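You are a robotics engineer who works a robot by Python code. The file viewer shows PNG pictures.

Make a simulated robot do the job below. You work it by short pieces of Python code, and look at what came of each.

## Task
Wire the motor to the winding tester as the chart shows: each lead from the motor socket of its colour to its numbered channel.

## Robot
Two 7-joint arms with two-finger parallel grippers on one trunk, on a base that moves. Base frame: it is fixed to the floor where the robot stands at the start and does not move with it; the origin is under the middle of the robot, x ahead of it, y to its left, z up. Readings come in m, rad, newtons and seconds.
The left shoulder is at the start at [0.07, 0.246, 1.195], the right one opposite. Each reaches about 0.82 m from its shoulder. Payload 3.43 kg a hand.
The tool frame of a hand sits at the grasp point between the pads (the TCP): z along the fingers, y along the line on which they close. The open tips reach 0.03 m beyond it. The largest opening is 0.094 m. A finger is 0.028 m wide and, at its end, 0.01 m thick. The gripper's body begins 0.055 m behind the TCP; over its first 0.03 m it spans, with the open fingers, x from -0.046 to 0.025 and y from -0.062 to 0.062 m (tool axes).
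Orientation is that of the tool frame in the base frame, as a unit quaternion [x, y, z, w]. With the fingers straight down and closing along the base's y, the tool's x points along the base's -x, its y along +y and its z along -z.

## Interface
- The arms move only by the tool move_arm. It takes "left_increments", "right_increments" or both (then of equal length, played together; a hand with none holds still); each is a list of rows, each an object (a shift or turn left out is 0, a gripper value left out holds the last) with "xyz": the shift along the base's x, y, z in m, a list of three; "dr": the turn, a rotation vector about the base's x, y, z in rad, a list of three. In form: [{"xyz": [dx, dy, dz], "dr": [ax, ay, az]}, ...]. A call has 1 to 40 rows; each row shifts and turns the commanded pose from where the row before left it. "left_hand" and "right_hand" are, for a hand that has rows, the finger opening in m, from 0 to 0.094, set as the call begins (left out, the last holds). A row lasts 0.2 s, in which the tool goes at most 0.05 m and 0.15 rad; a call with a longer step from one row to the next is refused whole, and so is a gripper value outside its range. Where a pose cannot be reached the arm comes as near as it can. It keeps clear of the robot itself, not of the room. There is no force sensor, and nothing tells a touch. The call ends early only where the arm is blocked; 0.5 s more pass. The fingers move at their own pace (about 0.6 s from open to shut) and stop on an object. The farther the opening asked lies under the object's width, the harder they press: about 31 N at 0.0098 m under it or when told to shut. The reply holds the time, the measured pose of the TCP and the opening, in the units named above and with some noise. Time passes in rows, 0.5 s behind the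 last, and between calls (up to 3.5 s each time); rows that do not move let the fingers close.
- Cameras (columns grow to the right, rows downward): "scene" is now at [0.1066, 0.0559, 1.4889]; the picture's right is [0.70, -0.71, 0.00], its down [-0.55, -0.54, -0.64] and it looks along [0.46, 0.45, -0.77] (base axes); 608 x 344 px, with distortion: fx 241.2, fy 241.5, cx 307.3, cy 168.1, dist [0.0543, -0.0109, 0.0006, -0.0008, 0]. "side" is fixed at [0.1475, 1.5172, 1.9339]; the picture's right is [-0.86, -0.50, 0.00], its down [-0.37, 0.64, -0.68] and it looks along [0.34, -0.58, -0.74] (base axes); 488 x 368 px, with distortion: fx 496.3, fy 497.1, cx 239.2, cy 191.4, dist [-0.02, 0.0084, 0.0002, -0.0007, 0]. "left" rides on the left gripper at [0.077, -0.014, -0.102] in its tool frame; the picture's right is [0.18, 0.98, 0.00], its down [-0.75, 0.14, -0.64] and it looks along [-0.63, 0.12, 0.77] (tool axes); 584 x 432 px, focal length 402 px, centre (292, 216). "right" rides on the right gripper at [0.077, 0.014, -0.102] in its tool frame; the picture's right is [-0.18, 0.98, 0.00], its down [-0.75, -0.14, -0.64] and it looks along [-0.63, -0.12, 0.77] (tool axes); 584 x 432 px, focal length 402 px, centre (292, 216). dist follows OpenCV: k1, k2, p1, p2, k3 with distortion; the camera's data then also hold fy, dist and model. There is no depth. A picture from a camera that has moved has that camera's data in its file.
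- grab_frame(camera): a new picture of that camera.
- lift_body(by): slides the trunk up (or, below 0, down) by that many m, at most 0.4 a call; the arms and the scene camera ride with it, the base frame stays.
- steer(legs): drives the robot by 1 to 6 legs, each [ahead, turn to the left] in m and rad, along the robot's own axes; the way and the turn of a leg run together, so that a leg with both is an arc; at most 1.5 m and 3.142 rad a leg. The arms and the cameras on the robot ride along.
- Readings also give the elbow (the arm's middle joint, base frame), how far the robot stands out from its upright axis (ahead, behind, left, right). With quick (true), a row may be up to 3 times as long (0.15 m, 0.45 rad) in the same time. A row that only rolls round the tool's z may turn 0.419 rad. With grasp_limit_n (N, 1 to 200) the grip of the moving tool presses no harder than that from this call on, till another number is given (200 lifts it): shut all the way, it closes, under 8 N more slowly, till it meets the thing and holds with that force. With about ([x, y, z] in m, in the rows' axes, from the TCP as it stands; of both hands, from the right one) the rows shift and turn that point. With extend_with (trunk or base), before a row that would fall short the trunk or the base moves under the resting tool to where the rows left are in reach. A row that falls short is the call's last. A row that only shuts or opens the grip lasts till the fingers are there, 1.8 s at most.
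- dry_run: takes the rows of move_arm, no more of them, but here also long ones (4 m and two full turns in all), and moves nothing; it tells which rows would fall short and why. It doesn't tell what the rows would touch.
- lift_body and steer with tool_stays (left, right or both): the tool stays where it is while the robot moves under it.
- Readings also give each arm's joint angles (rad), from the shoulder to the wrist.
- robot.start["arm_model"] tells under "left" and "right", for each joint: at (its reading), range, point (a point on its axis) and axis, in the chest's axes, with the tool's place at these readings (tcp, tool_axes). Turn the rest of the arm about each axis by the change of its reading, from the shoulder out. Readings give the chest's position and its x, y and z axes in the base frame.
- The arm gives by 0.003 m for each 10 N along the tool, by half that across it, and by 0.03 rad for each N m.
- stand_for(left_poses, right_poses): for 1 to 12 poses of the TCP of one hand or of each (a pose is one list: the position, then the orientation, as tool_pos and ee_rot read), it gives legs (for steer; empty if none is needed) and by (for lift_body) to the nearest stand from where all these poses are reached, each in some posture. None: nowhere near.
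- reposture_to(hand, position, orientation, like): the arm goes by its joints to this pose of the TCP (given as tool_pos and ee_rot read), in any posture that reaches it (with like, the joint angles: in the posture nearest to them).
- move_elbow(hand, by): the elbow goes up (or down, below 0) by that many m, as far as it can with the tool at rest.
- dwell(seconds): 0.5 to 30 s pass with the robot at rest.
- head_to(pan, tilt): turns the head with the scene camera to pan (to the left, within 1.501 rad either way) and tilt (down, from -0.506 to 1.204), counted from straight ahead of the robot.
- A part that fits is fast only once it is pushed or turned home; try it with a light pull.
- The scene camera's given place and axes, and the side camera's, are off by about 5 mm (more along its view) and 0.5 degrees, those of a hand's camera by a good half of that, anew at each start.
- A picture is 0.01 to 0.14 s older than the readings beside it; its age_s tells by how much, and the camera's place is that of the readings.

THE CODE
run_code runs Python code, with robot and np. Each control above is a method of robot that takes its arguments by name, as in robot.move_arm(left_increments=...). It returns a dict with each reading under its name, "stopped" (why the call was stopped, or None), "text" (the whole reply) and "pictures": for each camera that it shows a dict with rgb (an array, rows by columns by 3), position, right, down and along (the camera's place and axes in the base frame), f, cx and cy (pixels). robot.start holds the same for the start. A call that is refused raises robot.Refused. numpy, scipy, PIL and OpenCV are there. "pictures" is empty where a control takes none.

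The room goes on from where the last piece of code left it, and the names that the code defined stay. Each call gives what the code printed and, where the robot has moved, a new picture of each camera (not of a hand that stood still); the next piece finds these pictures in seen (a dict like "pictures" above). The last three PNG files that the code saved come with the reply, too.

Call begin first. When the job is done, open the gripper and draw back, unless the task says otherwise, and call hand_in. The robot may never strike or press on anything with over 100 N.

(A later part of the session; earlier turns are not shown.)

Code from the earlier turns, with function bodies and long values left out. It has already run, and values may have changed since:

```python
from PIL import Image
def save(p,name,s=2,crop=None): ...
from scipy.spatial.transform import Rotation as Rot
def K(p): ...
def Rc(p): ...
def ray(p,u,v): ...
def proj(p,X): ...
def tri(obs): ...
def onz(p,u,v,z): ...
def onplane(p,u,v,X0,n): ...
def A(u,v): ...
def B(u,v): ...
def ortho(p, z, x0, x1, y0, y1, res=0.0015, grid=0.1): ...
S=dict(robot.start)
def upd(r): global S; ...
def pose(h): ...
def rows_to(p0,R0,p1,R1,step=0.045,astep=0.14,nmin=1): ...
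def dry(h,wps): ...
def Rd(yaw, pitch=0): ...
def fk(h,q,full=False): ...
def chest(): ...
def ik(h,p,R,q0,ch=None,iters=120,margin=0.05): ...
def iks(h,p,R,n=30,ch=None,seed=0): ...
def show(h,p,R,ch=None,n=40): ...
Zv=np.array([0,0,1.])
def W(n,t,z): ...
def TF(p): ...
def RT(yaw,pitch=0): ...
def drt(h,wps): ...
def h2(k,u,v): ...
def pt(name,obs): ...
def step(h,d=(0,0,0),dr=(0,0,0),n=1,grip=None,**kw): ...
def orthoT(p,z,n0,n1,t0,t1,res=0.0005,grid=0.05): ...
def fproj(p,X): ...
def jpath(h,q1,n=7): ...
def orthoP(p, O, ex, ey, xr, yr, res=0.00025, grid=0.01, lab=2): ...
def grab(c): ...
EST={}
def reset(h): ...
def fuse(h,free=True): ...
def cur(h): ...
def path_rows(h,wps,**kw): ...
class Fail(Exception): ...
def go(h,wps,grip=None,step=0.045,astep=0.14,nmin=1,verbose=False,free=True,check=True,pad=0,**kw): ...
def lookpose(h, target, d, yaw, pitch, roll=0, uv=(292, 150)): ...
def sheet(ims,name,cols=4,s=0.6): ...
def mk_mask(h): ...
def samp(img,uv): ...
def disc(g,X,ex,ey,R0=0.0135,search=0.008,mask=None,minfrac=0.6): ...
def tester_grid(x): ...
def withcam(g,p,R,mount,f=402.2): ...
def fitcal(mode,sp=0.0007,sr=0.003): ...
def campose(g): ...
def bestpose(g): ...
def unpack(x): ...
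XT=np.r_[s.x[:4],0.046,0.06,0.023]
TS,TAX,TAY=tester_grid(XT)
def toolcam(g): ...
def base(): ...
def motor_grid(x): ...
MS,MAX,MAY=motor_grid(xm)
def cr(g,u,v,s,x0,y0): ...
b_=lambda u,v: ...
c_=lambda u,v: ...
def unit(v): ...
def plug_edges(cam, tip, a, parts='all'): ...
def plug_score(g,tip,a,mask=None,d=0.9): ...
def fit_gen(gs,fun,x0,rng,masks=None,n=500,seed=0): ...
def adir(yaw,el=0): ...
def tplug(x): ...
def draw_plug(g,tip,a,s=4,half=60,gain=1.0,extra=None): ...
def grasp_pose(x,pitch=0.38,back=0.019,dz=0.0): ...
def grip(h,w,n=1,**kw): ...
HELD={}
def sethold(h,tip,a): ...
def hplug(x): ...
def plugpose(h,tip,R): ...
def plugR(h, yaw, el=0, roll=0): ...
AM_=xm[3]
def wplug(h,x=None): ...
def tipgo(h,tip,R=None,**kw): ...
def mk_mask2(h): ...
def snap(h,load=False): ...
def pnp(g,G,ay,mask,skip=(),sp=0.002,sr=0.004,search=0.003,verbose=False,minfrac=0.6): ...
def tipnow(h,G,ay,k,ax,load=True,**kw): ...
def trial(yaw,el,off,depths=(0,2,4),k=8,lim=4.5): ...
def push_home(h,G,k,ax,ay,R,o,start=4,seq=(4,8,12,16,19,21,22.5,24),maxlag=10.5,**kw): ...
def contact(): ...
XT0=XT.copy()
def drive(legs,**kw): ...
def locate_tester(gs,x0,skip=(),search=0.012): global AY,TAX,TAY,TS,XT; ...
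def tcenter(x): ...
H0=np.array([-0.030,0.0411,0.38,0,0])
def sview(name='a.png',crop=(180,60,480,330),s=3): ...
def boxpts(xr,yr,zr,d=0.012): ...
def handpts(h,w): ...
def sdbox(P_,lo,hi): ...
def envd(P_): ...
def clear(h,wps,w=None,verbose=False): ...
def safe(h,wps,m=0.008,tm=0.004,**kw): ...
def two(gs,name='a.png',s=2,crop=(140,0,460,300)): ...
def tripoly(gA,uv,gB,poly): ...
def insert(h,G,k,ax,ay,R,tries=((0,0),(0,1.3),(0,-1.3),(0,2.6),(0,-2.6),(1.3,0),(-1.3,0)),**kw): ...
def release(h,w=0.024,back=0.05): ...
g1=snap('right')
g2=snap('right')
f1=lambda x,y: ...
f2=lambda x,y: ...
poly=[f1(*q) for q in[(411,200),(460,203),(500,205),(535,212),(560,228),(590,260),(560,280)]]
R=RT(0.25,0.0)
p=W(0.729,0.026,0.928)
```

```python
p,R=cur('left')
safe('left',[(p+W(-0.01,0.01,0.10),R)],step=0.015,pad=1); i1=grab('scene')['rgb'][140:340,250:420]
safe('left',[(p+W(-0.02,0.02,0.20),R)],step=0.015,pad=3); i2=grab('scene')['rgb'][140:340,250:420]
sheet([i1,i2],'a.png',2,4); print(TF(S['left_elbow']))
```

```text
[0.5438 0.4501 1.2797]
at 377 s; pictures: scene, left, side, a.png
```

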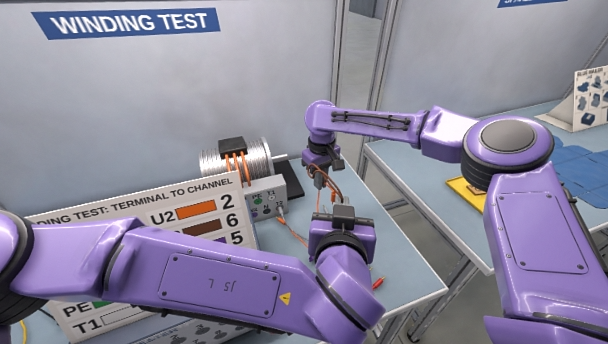

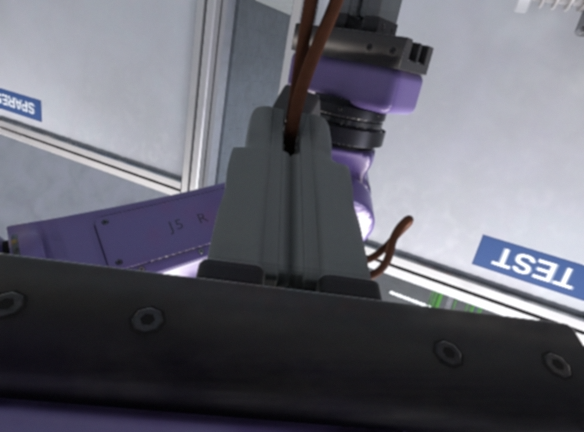

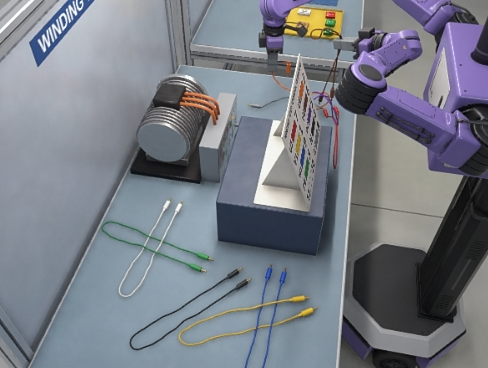

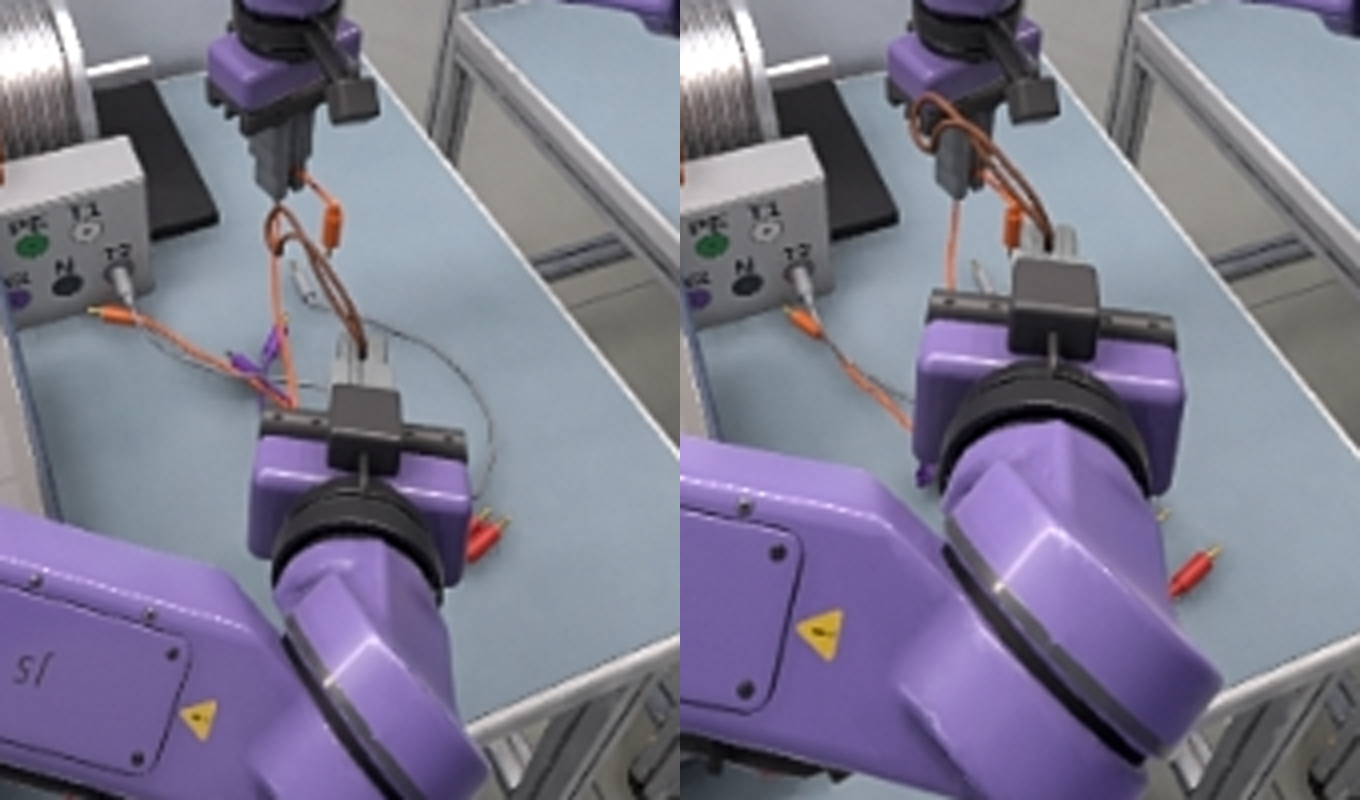

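```python
safe('right',[(W(0.80,-0.04,1.06),RT(1.2,0.2)),(W(0.77,-0.08,1.06),RT(2.1,0.3))],step=0.02,pad=2)
g1=snap('right'); print(S['right_joint angles'])
save(g1['rgb'][:310][::-1,::-1].copy(),'a.png',2)
save(grab('side'),'b.png',7,(260,20,380,180))
```

```text
[1.792, 0.88, 1.354, 1.222, -0.463, -2.011, -1.098]
at 383 s; pictures: scene, right, side, a.png, b.png
```

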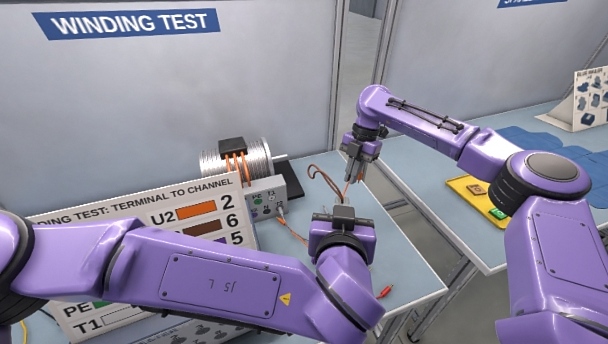

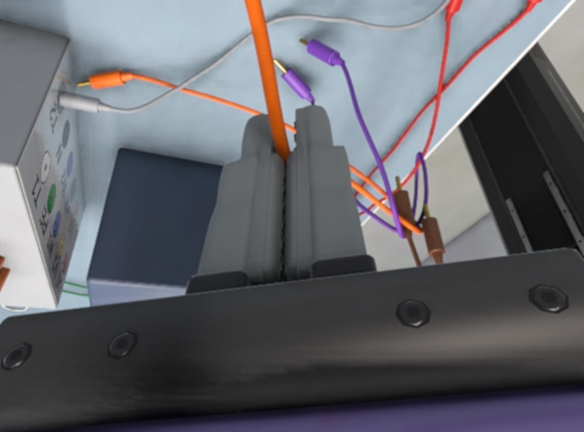

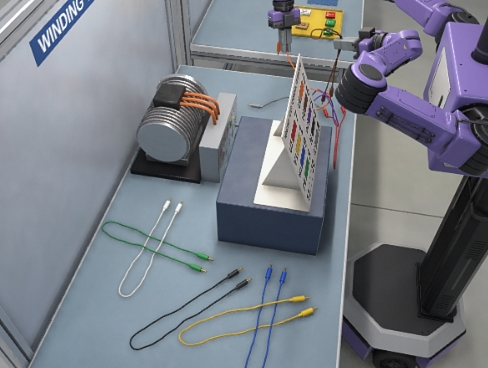

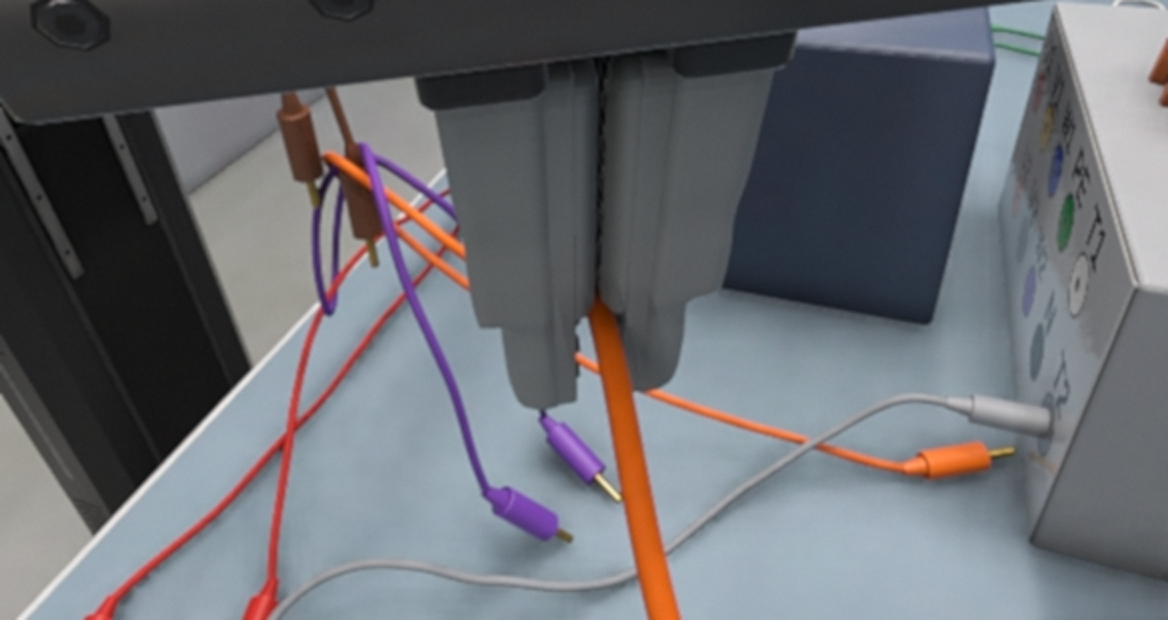

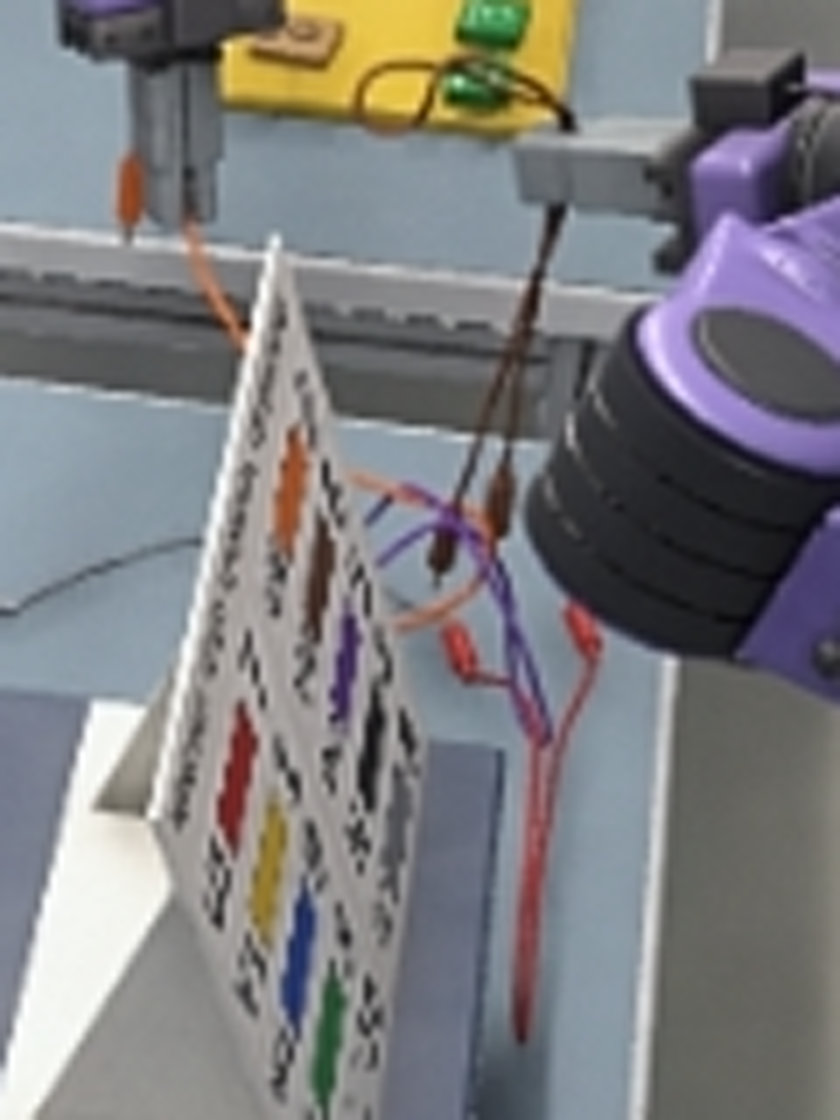

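```python
safe('right',[(W(0.80,-0.10,1.04),RT(2.1,0.5))],step=0.015,pad=1)
ims=[snap('right')['rgb'][:310][::-1,::-1]]
for i in range(3):
    e,_=safe('left',[(cur('left')[0]+0.04*Zv,None)],step=0.01,pad=3); ims.append(snap('right')['rgb'][:310][::-1,::-1]); print(np.round(TF(e)*1000,1))
sheet(ims,'a.png',2,1.2)
```

```text
[ 0.2 -0.2 -0.1]
[-0.7 -0.6  0.5]
[-0.8 -0.8  1.1]
at 391 s; pictures: scene, right, left, side, a.png
```

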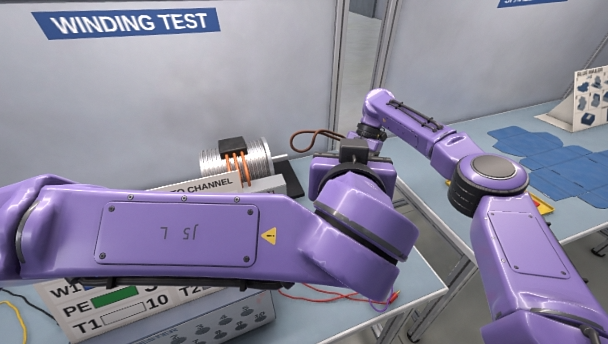

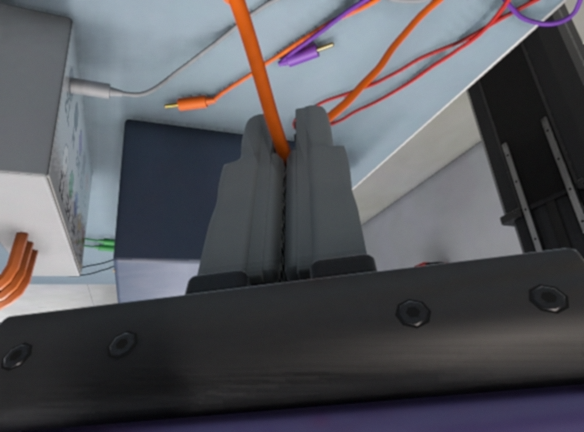

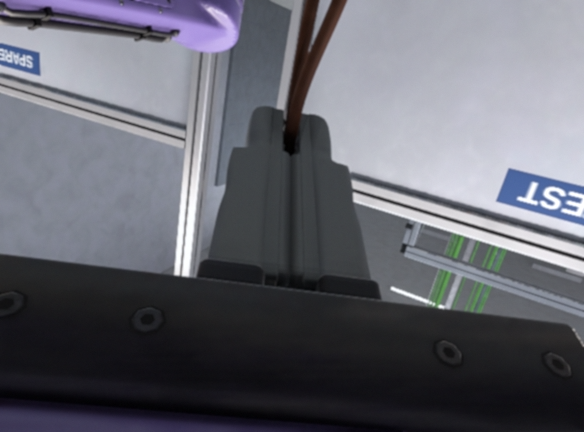

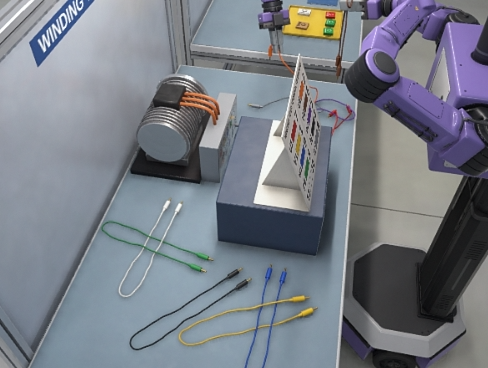

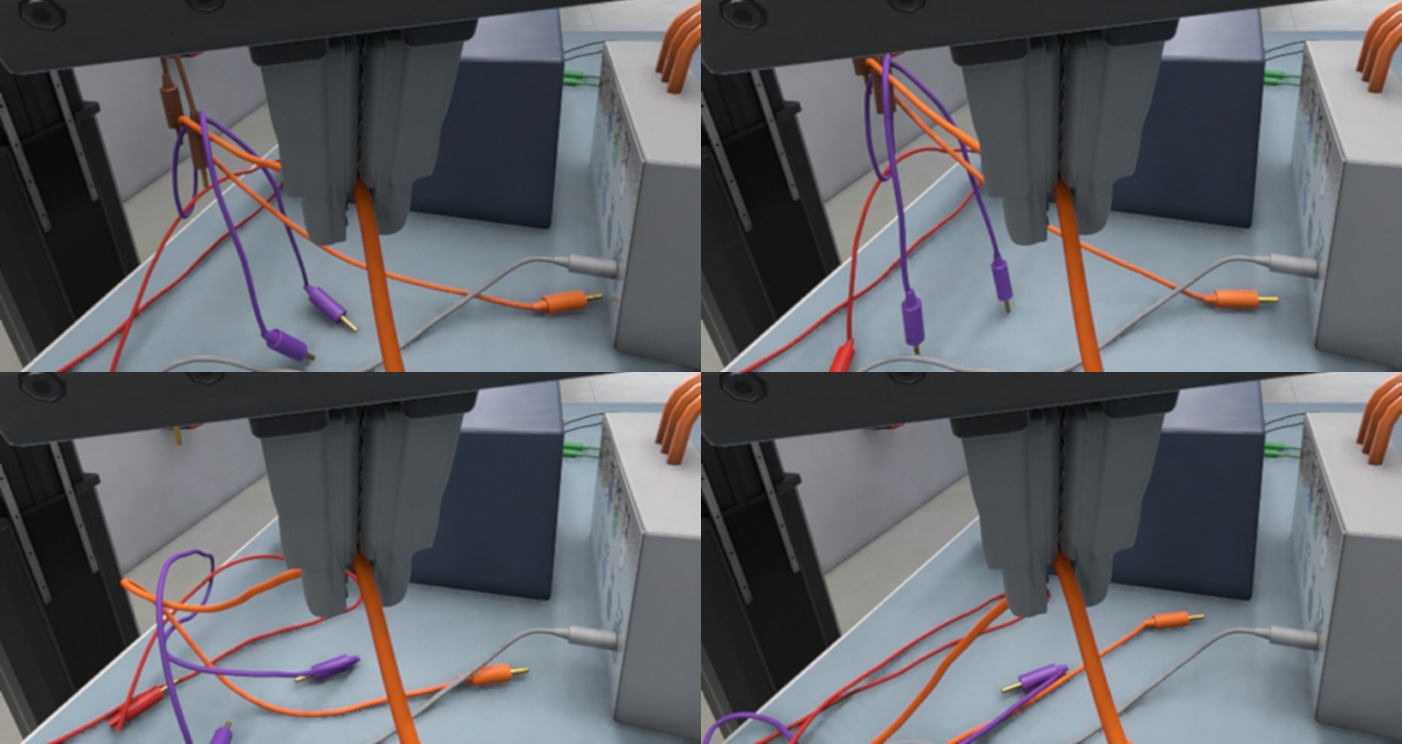

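```python
safe('left',[(W(0.57,0.2,1.42),RT(-0.3,1.25)),(W(0.57,0.50,1.47),RT(0,1.25)),(W(0.56,0.80,1.35),RT(0.2,1.25))],step=0.02,pad=2)
upd(robot.head_to(pan=-0.45,tilt=0.95))
g=grab('scene'); Image.fromarray(orthoT(g,0.803,0.42,1.0,-0.3,0.3,res=0.0006)).save('a.png')
```

```text
!! off left [-1.3038  2.8898 -2.7   ] [-0.0009 -0.0017 -0.0038] time_s: 404.6
left_tool_pos: [0.2712, 0.9398, 1.3473]
left_ee_rot: [-0.21, 0.783, 0.151, 0.566]
left_grip_width: 0.0035
left_joint angles: [2.225, 2.04, 1.881, 2.096, -1.215, -1.513, 0.648]
left_elbow
at 406 s; pictures: scene, left, side, a.png
```

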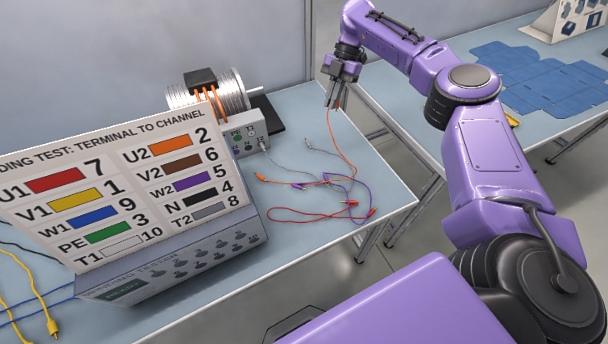

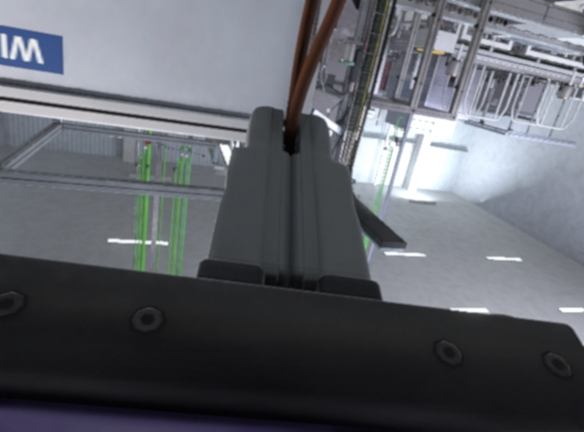

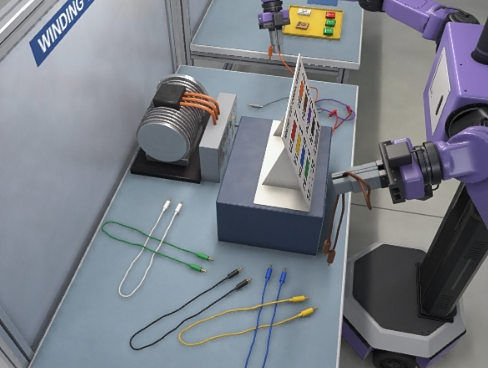

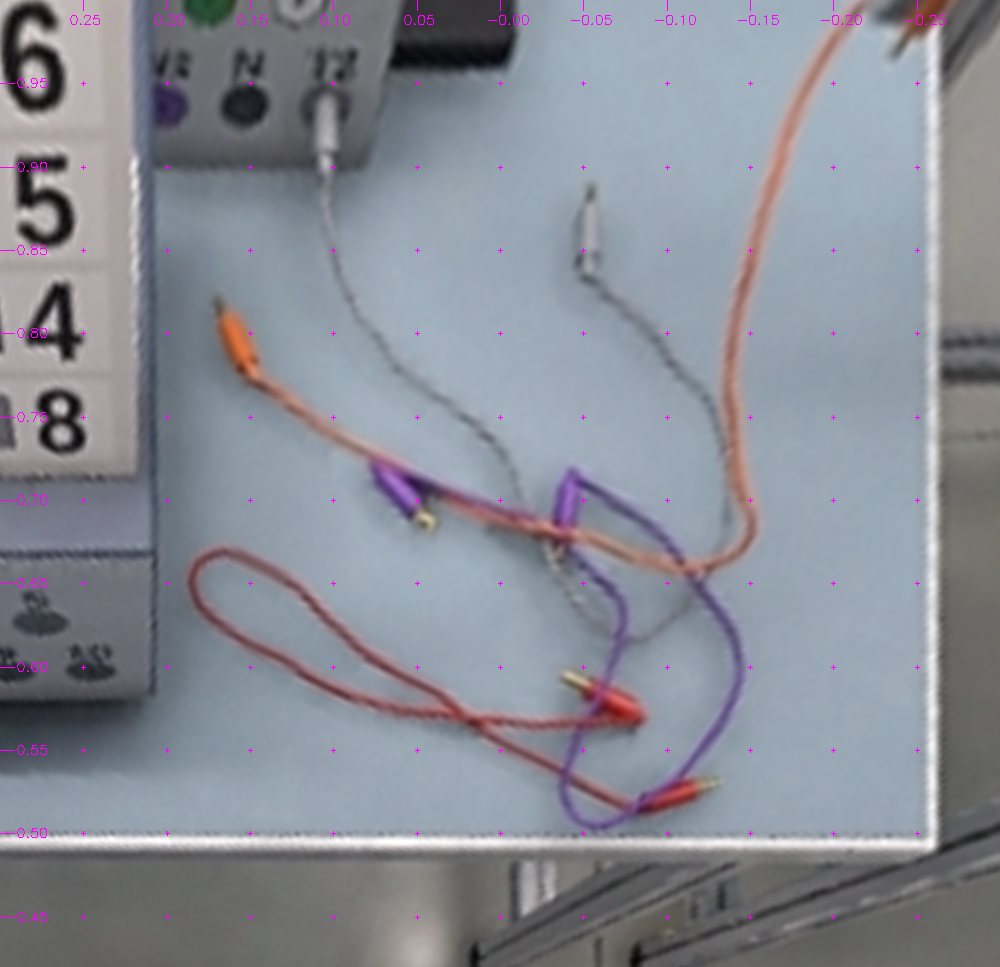

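```python
upd(robot.head_to(pan=-0.4,tilt=0.8))
ims=[]
for p,R in[(W(0.80,-0.04,1.16),RT(1.0,0.4)),(W(0.80,0.0,1.28),RT(0.3,0.7)),(W(0.80,0.02,1.38),RT(0.0,0.9)),(W(0.80,0.03,1.47),RT(0.0,1.0))]:
    safe('right',[(p,R)],step=0.012,astep=0.08,pad=2); ims.append(grab('scene')['rgb'][110:290,240:410])
sheet(ims,'a.png',4,2.1)
```

```text
at 421 s; pictures: scene, right, side, a.png
```

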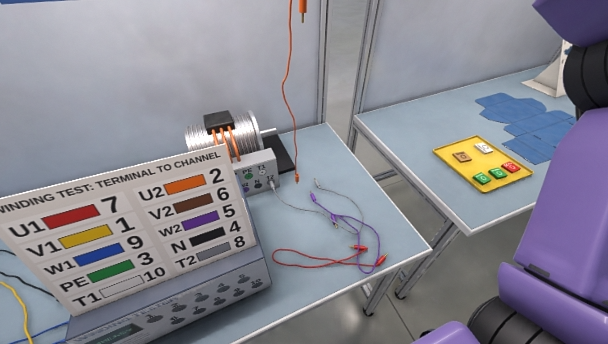

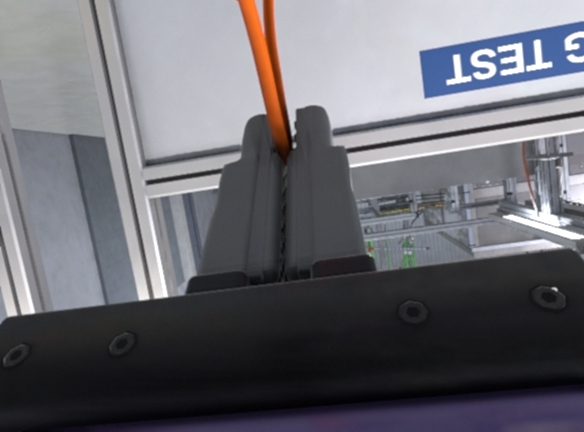

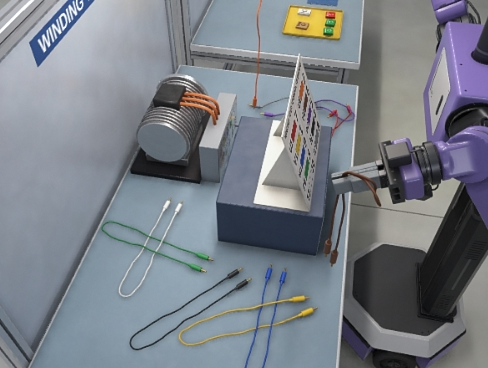

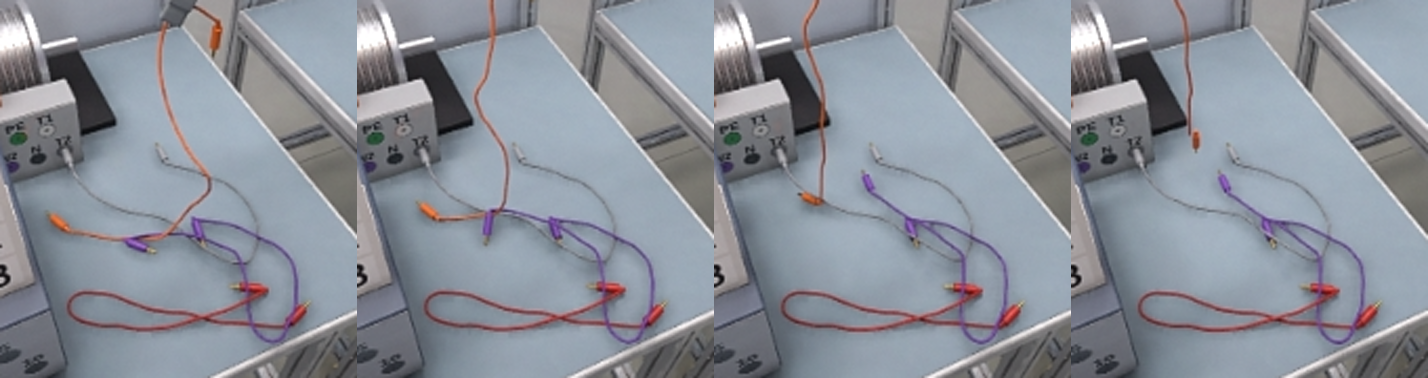

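```python
drive([[0.07,0]])
safe('right',[(W(0.90,-0.17,1.46),RT(-0.1,1.0))],step=0.012,pad=8)
safe('right',[(W(0.90,-0.17,1.40),RT(-0.1,1.0)),(W(0.78,-0.18,1.26),RT(-0.1,0.8)),(W(0.82,-0.15,1.13),RT(-0.1,0.5)),(W(0.97,-0.12,0.98),RT(0,0.3)),(W(0.98,-0.12,0.90),RT(0,0.25))],step=0.012,pad=2)
upd(robot.head_to(pan=-0.4,tilt=0.8))
```

```text
base (array([0.271 , 0.2462]), np.float64(-0.005818633500402848), np.float64(1.1951))
!! off right [2.8926 1.7241 2.6   ] [ 0.0039 -0.0089  0.0018] time_s: 445.7
left_tool_pos: [0.3394, 0.9619, 1.3464]
left_ee_rot: [-0.209, 0.784, 0.15, 0.565]
left_grip_width: 0.0035
left_joint angles: [2.225, 2.04, 1.881, 2.098, -1.216, -1.511, 0.648]
left_elbow
at 447 s; pictures: scene, right, left, side
```

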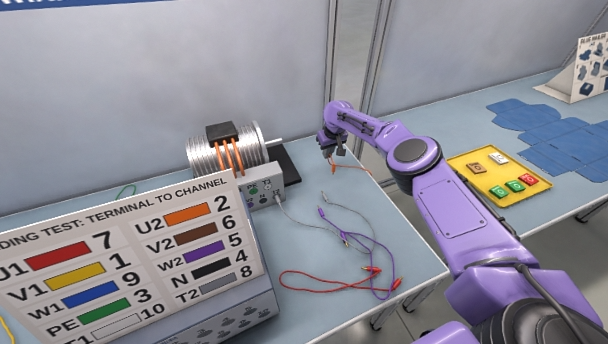

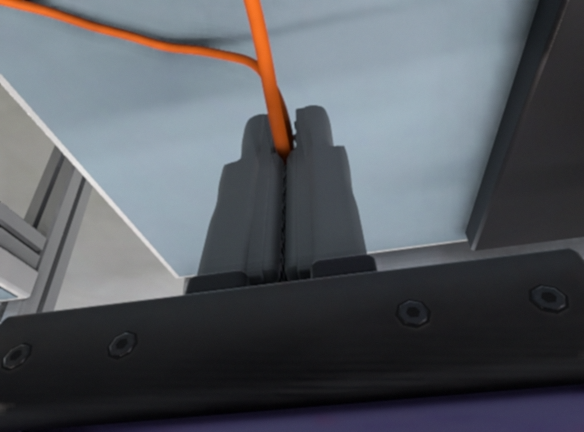

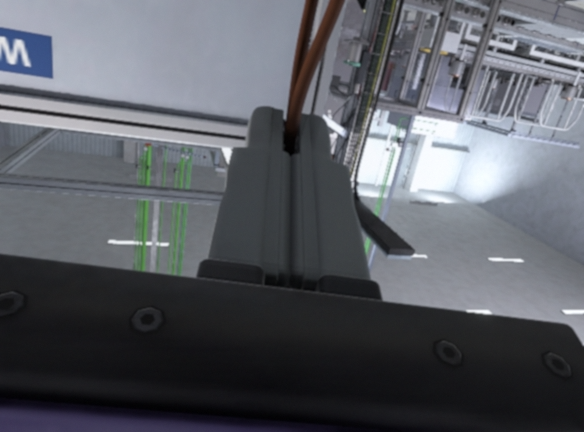

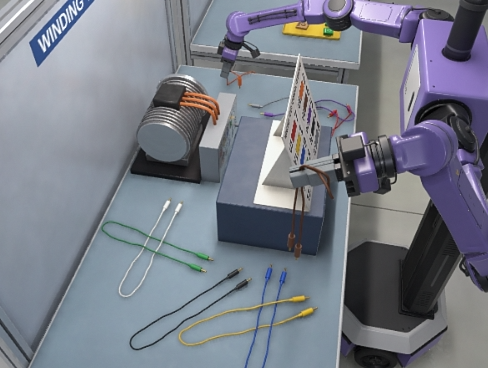

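```python
safe('right',[(W(0.93,-0.13,1.05),RT(-1.0,0.1))],step=0.012,astep=0.08,pad=2)
g=snap('right'); print(S['right_joint angles'])
```

```text
[1.955, 0.532, 0.833, 0.838, -0.56, -1.66, 1.648]
at 454 s; pictures: scene, right, side
```

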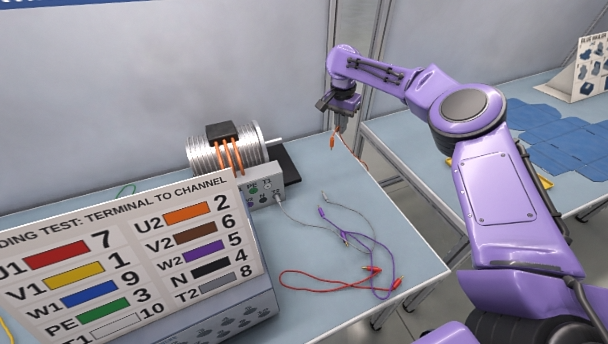

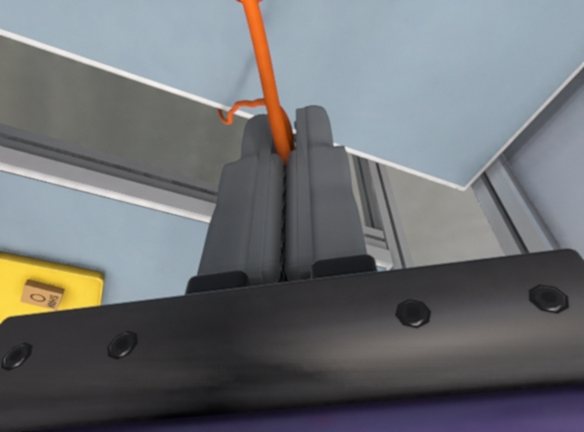

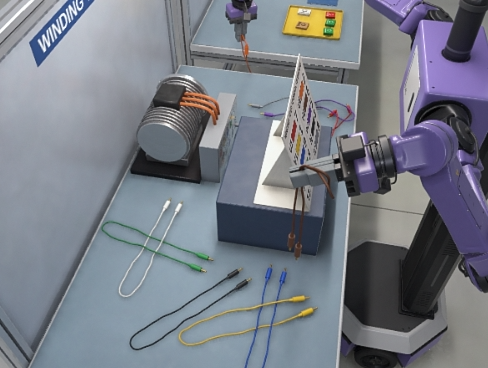

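```python
safe('right',[(W(0.90,-0.21,1.22),RT(-0.5,0.5)),(W(0.88,-0.23,1.40),RT(-0.3,0.9)),(W(0.88,-0.23,1.48),RT(-0.3,1.0))],step=0.01,astep=0.06,pad=2)
ims=[grab('scene')['rgb'][60:250,270:420]]
safe('right',[(W(0.90,-0.10,1.48),RT(-0.2,1.0))],step=0.006,pad=2)
for i in range(5):
    upd(robot.dwell(seconds=0.5)); ims.append(grab('scene')['rgb'][60:250,270:420])
sheet(ims,'a.png',6,1.6)
```

```text
!! off right [-0.0722  3.3543  3.    ] [ 0.0005 -0.0036  0.0035] time_s: 467.7
left_tool_pos: [0.3392, 0.9617, 1.3465]
left_ee_rot: [-0.209, 0.783, 0.15, 0.566]
left_grip_width: 0.0035
left_joint angles: [2.225, 2.04, 1.881, 2.098, -1.216, -1.511, 0.646]
left_elbow
!! off right [1.6093 3.5913 2.4   ] [-0.0016 -0.0014  0.0047] time_s: 472.6
left_tool_pos: [0.3393, 0.9621, 1.3463]
left_ee_rot: [-0.209, 0.784, 0.15, 0.565]
left_grip_width: 0.0035
left_joint angles: [2.225, 2.04, 1.881, 2.098, -1.216, -1.511, 0.646]
left_elbow
at 475 s; pictures: scene, right, side, a.png
```

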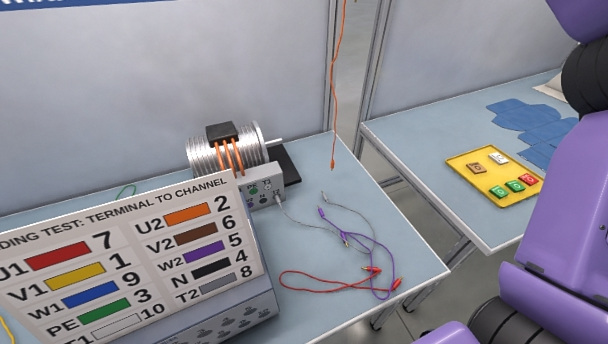

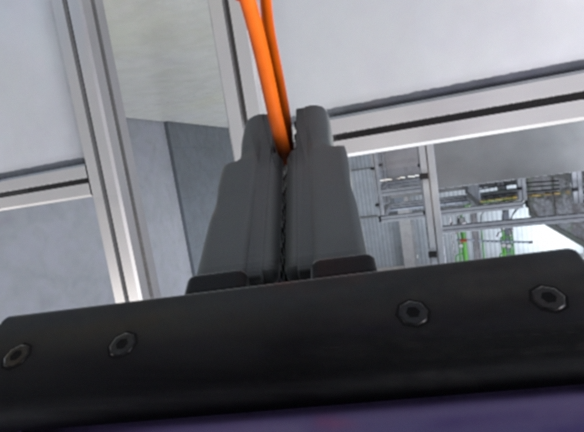

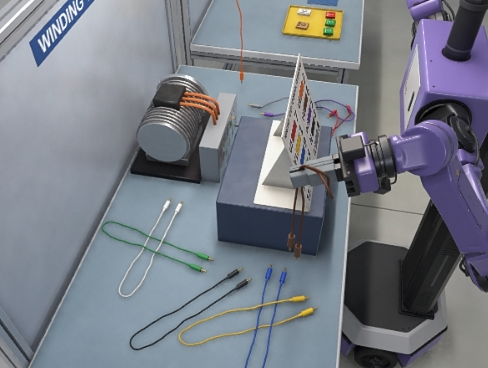

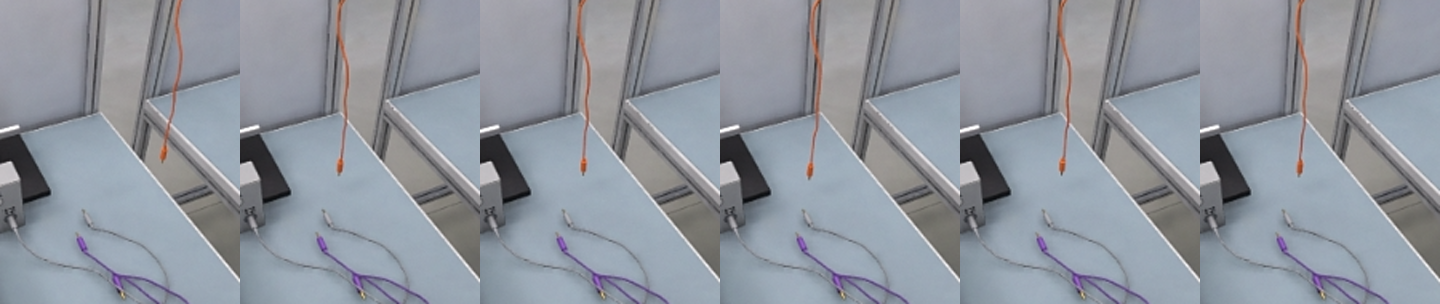

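```python
def fuse(h,free=True):
    E=EST[h]; p,R=pose(h); e=p-E['p']; er=(R*E['R'].inv()).as_rotvec()
    if free and np.linalg.norm(p-E['last'])>0.0006 and np.linalg.norm(e)<0.008:
        if np.linalg.norm(e)>0.003: E['n']=min(E['n'],2)
        E['n']=min(E['n']+1,12); k=1/E['n']
        E['p']=E['p']+k*e; E['R']=Rot.from_rotvec(k*er)*E['R']
    E['last']=p.copy(); return e,er
import inspect
def go(h,wps,grip=None,step=0.045,astep=0.14,nmin=1,verbose=False,free=True,check=True,pad=0,**kw):
    rows,p,R=path_rows(h,wps,step=step,astep=astep,nmin=nmin)
    rows+=[{'xyz':[0,0,0]}]*pad
    if check and len(rows)>1:
        r0,_,_=path_rows(h,wps,step=10,astep=10)
        t=robot.dry_run(**{h+'_increments':r0})['text']
        if 'fall short' in t: raise Fail(t)
    for i in range(0,len(rows),40):
        a={h+'_increments':rows[i:i+40]}
        if grip is not None: a[h+'_hand']=grip
        r=upd(robot.move_arm(**a,**kw))
        if r['stopped']:
            reset(h); raise Fail('stopped: '+str(r['stopped'])+' at '+str(TF(pose(h)[0])))
    EST[h]['p'],EST[h]['R']=p,R
    e,er=fuse(h,free)
    if free and (np.linalg.norm(e)>0.006 or np.linalg.norm(er)>0.02):
        print('!! off',h,np.round(TF(e)*1000,1),np.round(TF(er),3))
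        if np.linalg.norm(e)>0.012: reset(h); raise Fail('fell short at '+str(TF(pose(h)[0])))
    if verbose: print(h,'at',TF(pose(h)[0]),'err',np.round(TF(e)*1000,1),np.round(TF(er),3),'grip',S[h+'_grip_width'])
    return e,er
safe('right',[(W(0.90,-0.09,1.41),RT(-0.2,1.0))],step=0.008,pad=2)
safe('right',[(W(0.80,-0.05,1.28),RT(-0.1,0.7)),(W(0.74,0.03,1.13),RT(0,0.3)),(W(0.73,0.10,1.0),RT(0,0.1)),(W(0.82,0.10,0.91),RT(0,0.0))],step=0.012,pad=2)
i1=grab('scene')['rgb'][130:320,240:440]
safe('right',[(W(0.79,0.10,0.86),RT(0,0.0)),(W(0.77,0.10,0.838),RT(0,0.0))],step=0.008,pad=2,tm=0.002)
grip('right',0.03,2,grasp_limit_n=200)
safe('right',[(W(0.77,0.10,0.90),RT(0,0.0)),(W(0.72,0.03,1.0),RT(0,0.0))],grip=0.03,pad=1,tm=0.002)
grip('right',0.094,2)
g=snap('right'); save(g,'a.png',1)
```

```text
at 500 s; pictures: scene, right, side, a.png
```

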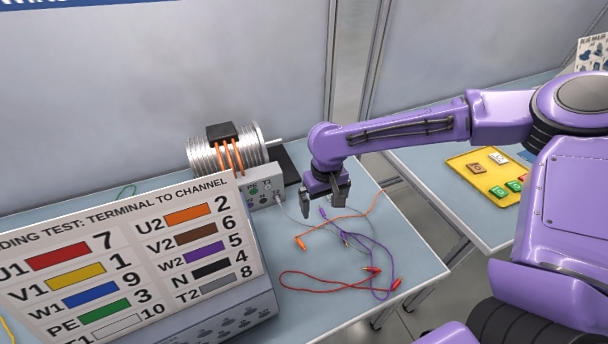

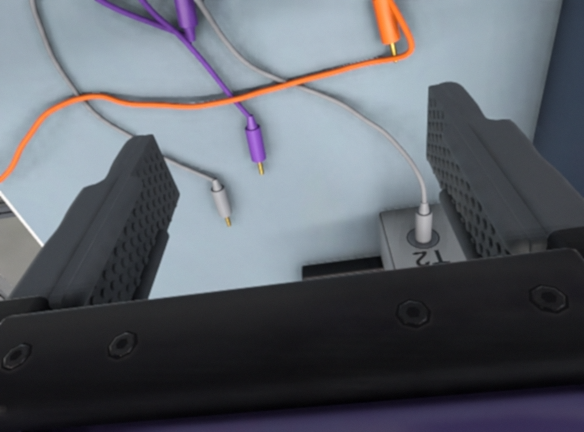

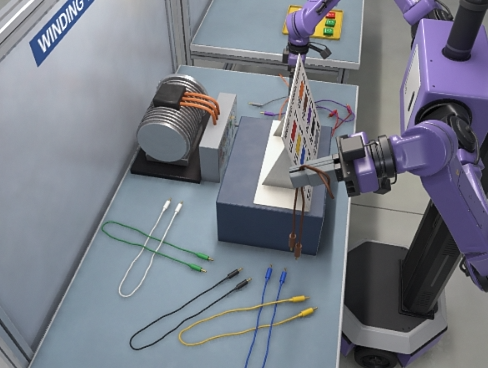

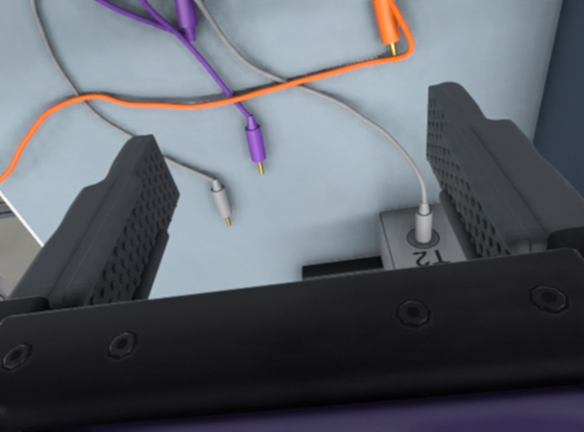

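```python
g=grab('scene'); Image.fromarray(orthoT(g,0.803,0.45,1.05,-0.35,0.25,res=0.0007)).save('a.png')
```

```text
at 501 s; pictures: a.png
```

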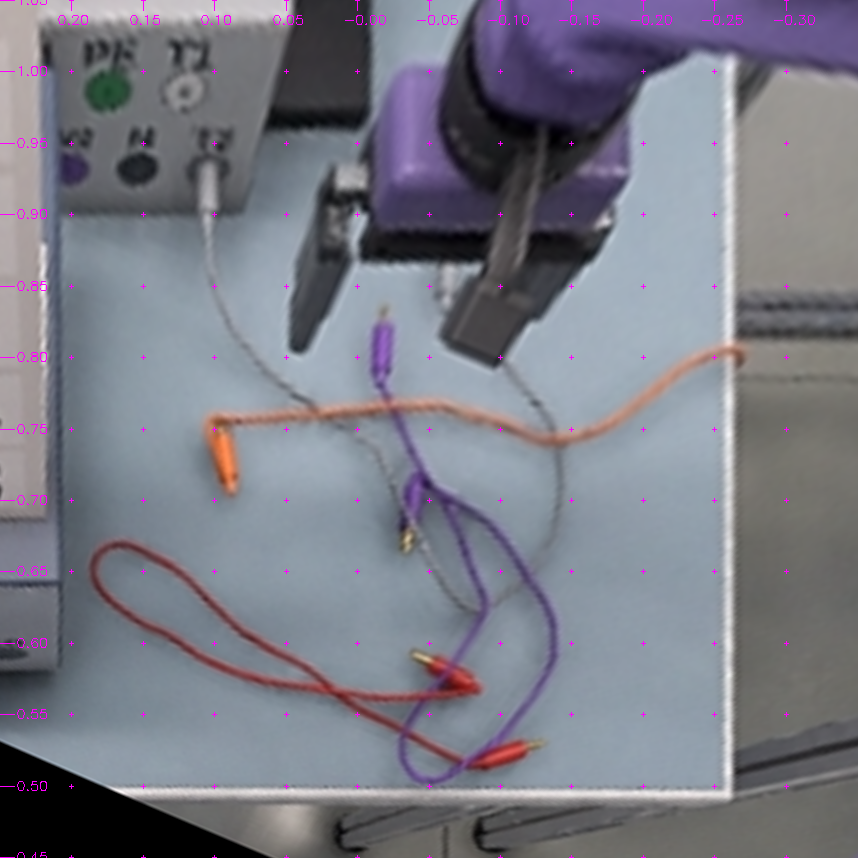

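```python
R=RT(-1.15,0.0)
safe('right',[(W(0.76,-0.12,1.0),RT(-0.6,0)),(W(0.785,-0.19,0.90),R)],grip=0.06,pad=2)
g1=snap('right')
safe('right',[(W(0.80,-0.19,0.89),RT(-1.6,0))],pad=2)
g2=snap('right')
ims=[orthoT(g,0.803,0.72,0.88,-0.30,-0.14,res=0.0003,grid=0.02) for g in(g1,g2)]
sheet(ims,'a.png',2,1)
```

```text
at 505 s; pictures: scene, right, side, a.png
```

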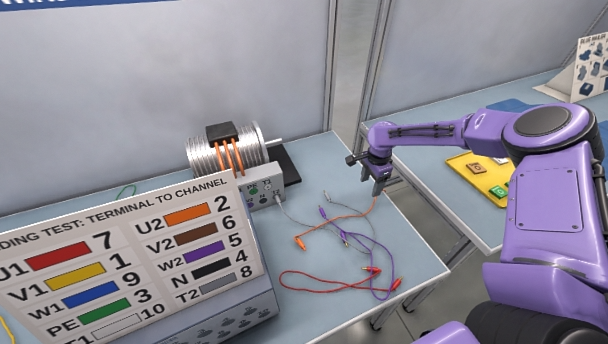

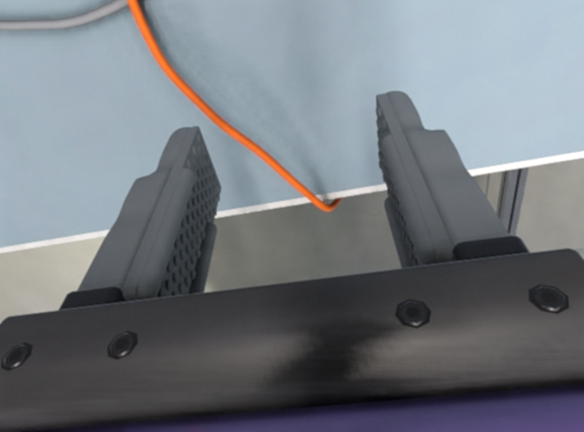

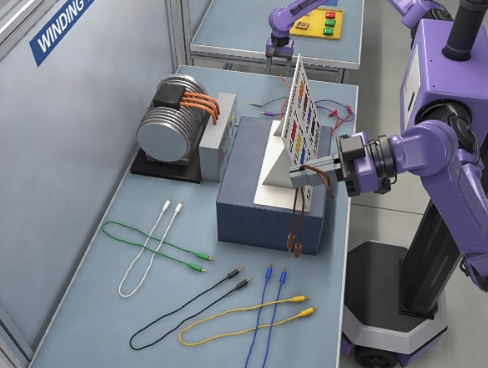

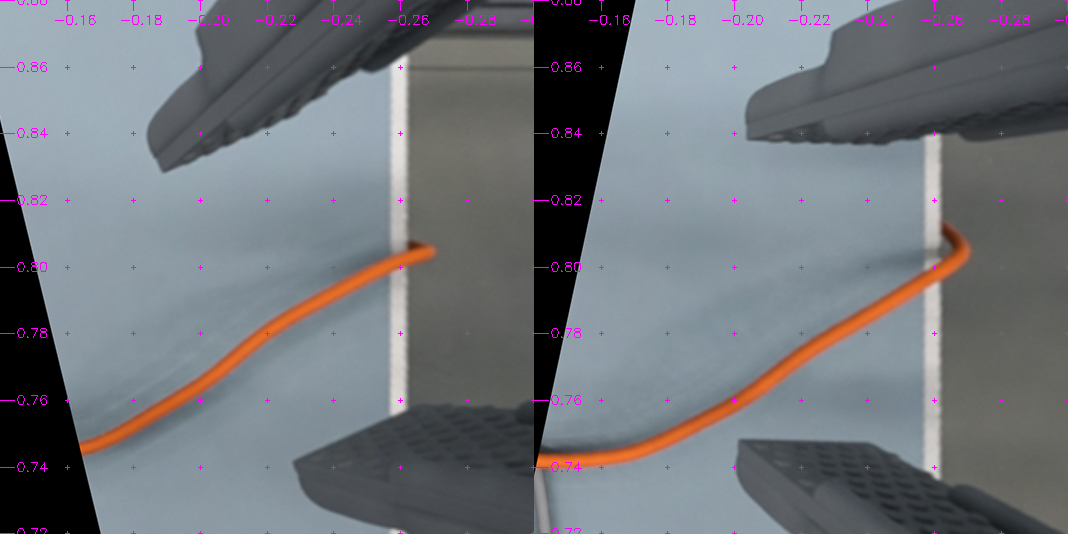

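```python
R=RT(-1.05,0.0); p=W(0.785,-0.225,0.8325)
safe('right',[(p+0.04*Zv,R)],grip=0.04,pad=1); safe('right',[(p,R)],step=0.012,pad=1,tm=0.001)
print(grip('right',0.0,3,grasp_limit_n=15))
safe('right',[(W(0.79,-0.22,1.0),R),(W(0.81,-0.12,1.02),R)],step=0.012,tm=0.001)
safe('right',[(W(0.82,-0.02,0.95),RT(-0.9,0)),(W(0.80,0.07,0.88),RT(-0.6,0)),(W(0.76,0.12,0.845),RT(-0.3,0))],step=0.012,pad=2)
g=grab('scene'); Image.fromarray(orthoT(g,0.803,0.45,1.05,-0.35,0.25,res=0.0009)).save('a.png')
```

```text
0.0036
at 522 s; pictures: scene, right, side, a.png
```

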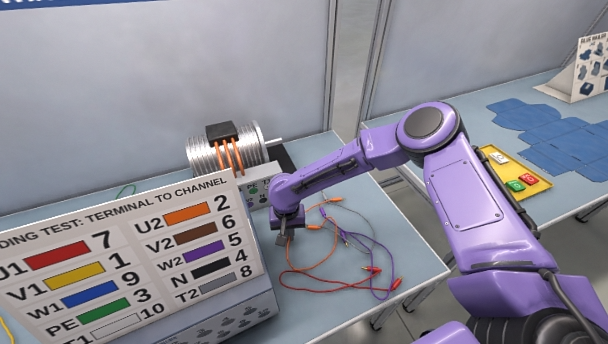

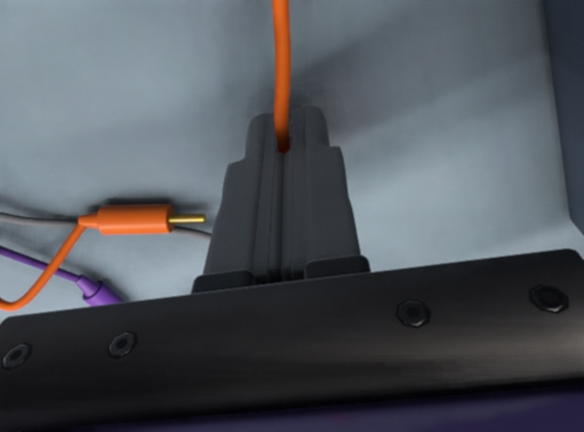

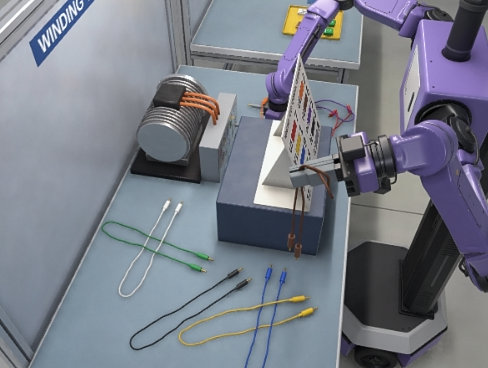

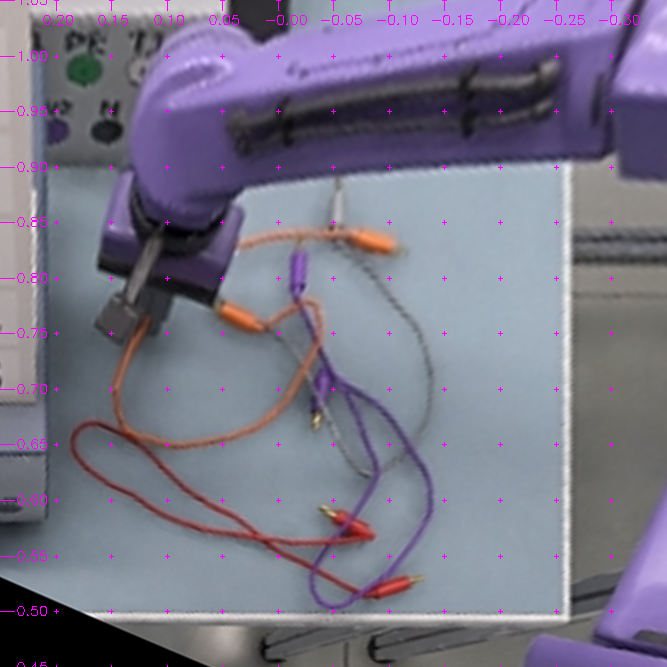

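```python
grip('right',0.03,2,grasp_limit_n=200)
safe('right',[(W(0.76,0.11,0.92),RT(-0.3,0)),(W(0.73,0.05,0.98),RT(0.3,0.2))],grip=0.03)
keep=(XT.copy(),TS,TAX,TAY); HELD['right']=H0.copy()
for dn,dt in[(-0.03,0.10),(-0.04,0.11),(-0.04,0.13),(-0.04,0.15)]:
    x=XT0.copy(); x[0]+=dn; x[1]+=dt; TS,TAX,TAY=tester_grid(x); out=[]
    for k in('orange','red','yellow'):
        for roll in(0.2,0.4,0.6):
            R=plugR('right',AM_,0,roll); dm=9
            for dep,w in((-0.015,0.012),(0.016,0.026)):
                p,_=plugpose('right',MS[k]+MAX*dep,R); d=envd(p+R.apply(handpts('right',w))); dm=min(dm,d['tester'].min(),d['chart'].min())
            out.append('%s %.1f: %.0f'%(k[:3],roll,dm*1000))
    print(dn,dt,out)
XT,TS,TAX,TAY=keep
print(TF(plugR('right',AM_,0,0.4).apply([0,0,1])))
```

```text
-0.03 0.1 ['ora 0.2: -25', 'ora 0.4: -11', 'ora 0.6: 5', 'red 0.2: -5', 'red 0.4: -5', 'red 0.6: -5', 'yel 0.2: 12', 'yel 0.4: 18', 'yel 0.6: 22']
-0.04 0.11 ['ora 0.2: -15', 'ora 0.4: -1', 'ora 0.6: 15', 'red 0.2: 1', 'red 0.4: 2', 'red 0.6: 6', 'yel 0.2: 13', 'yel 0.4: 27', 'yel 0.6: 36']
-0.04 0.13 ['ora 0.2: 3', 'ora 0.4: 19', 'ora 0.6: 34', 'red 0.2: 3', 'red 0.4: 12', 'red 0.6: 18', 'yel 0.2: 28', 'yel 0.4: 45', 'yel 0.6: 50']
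-0.04 0.15 ['ora 0.2: 23', 'ora 0.4: 39', 'ora 0.6: 48', 'red 0.2: 12', 'red 0.4: 23', 'red 0.6: 31', 'yel 0.2: 47', 'yel 0.4: 64', 'yel 0.6: 68']
[ 0.3723  0.3602 -0.8554]
at 525 s; pictures: scene, right, side
```

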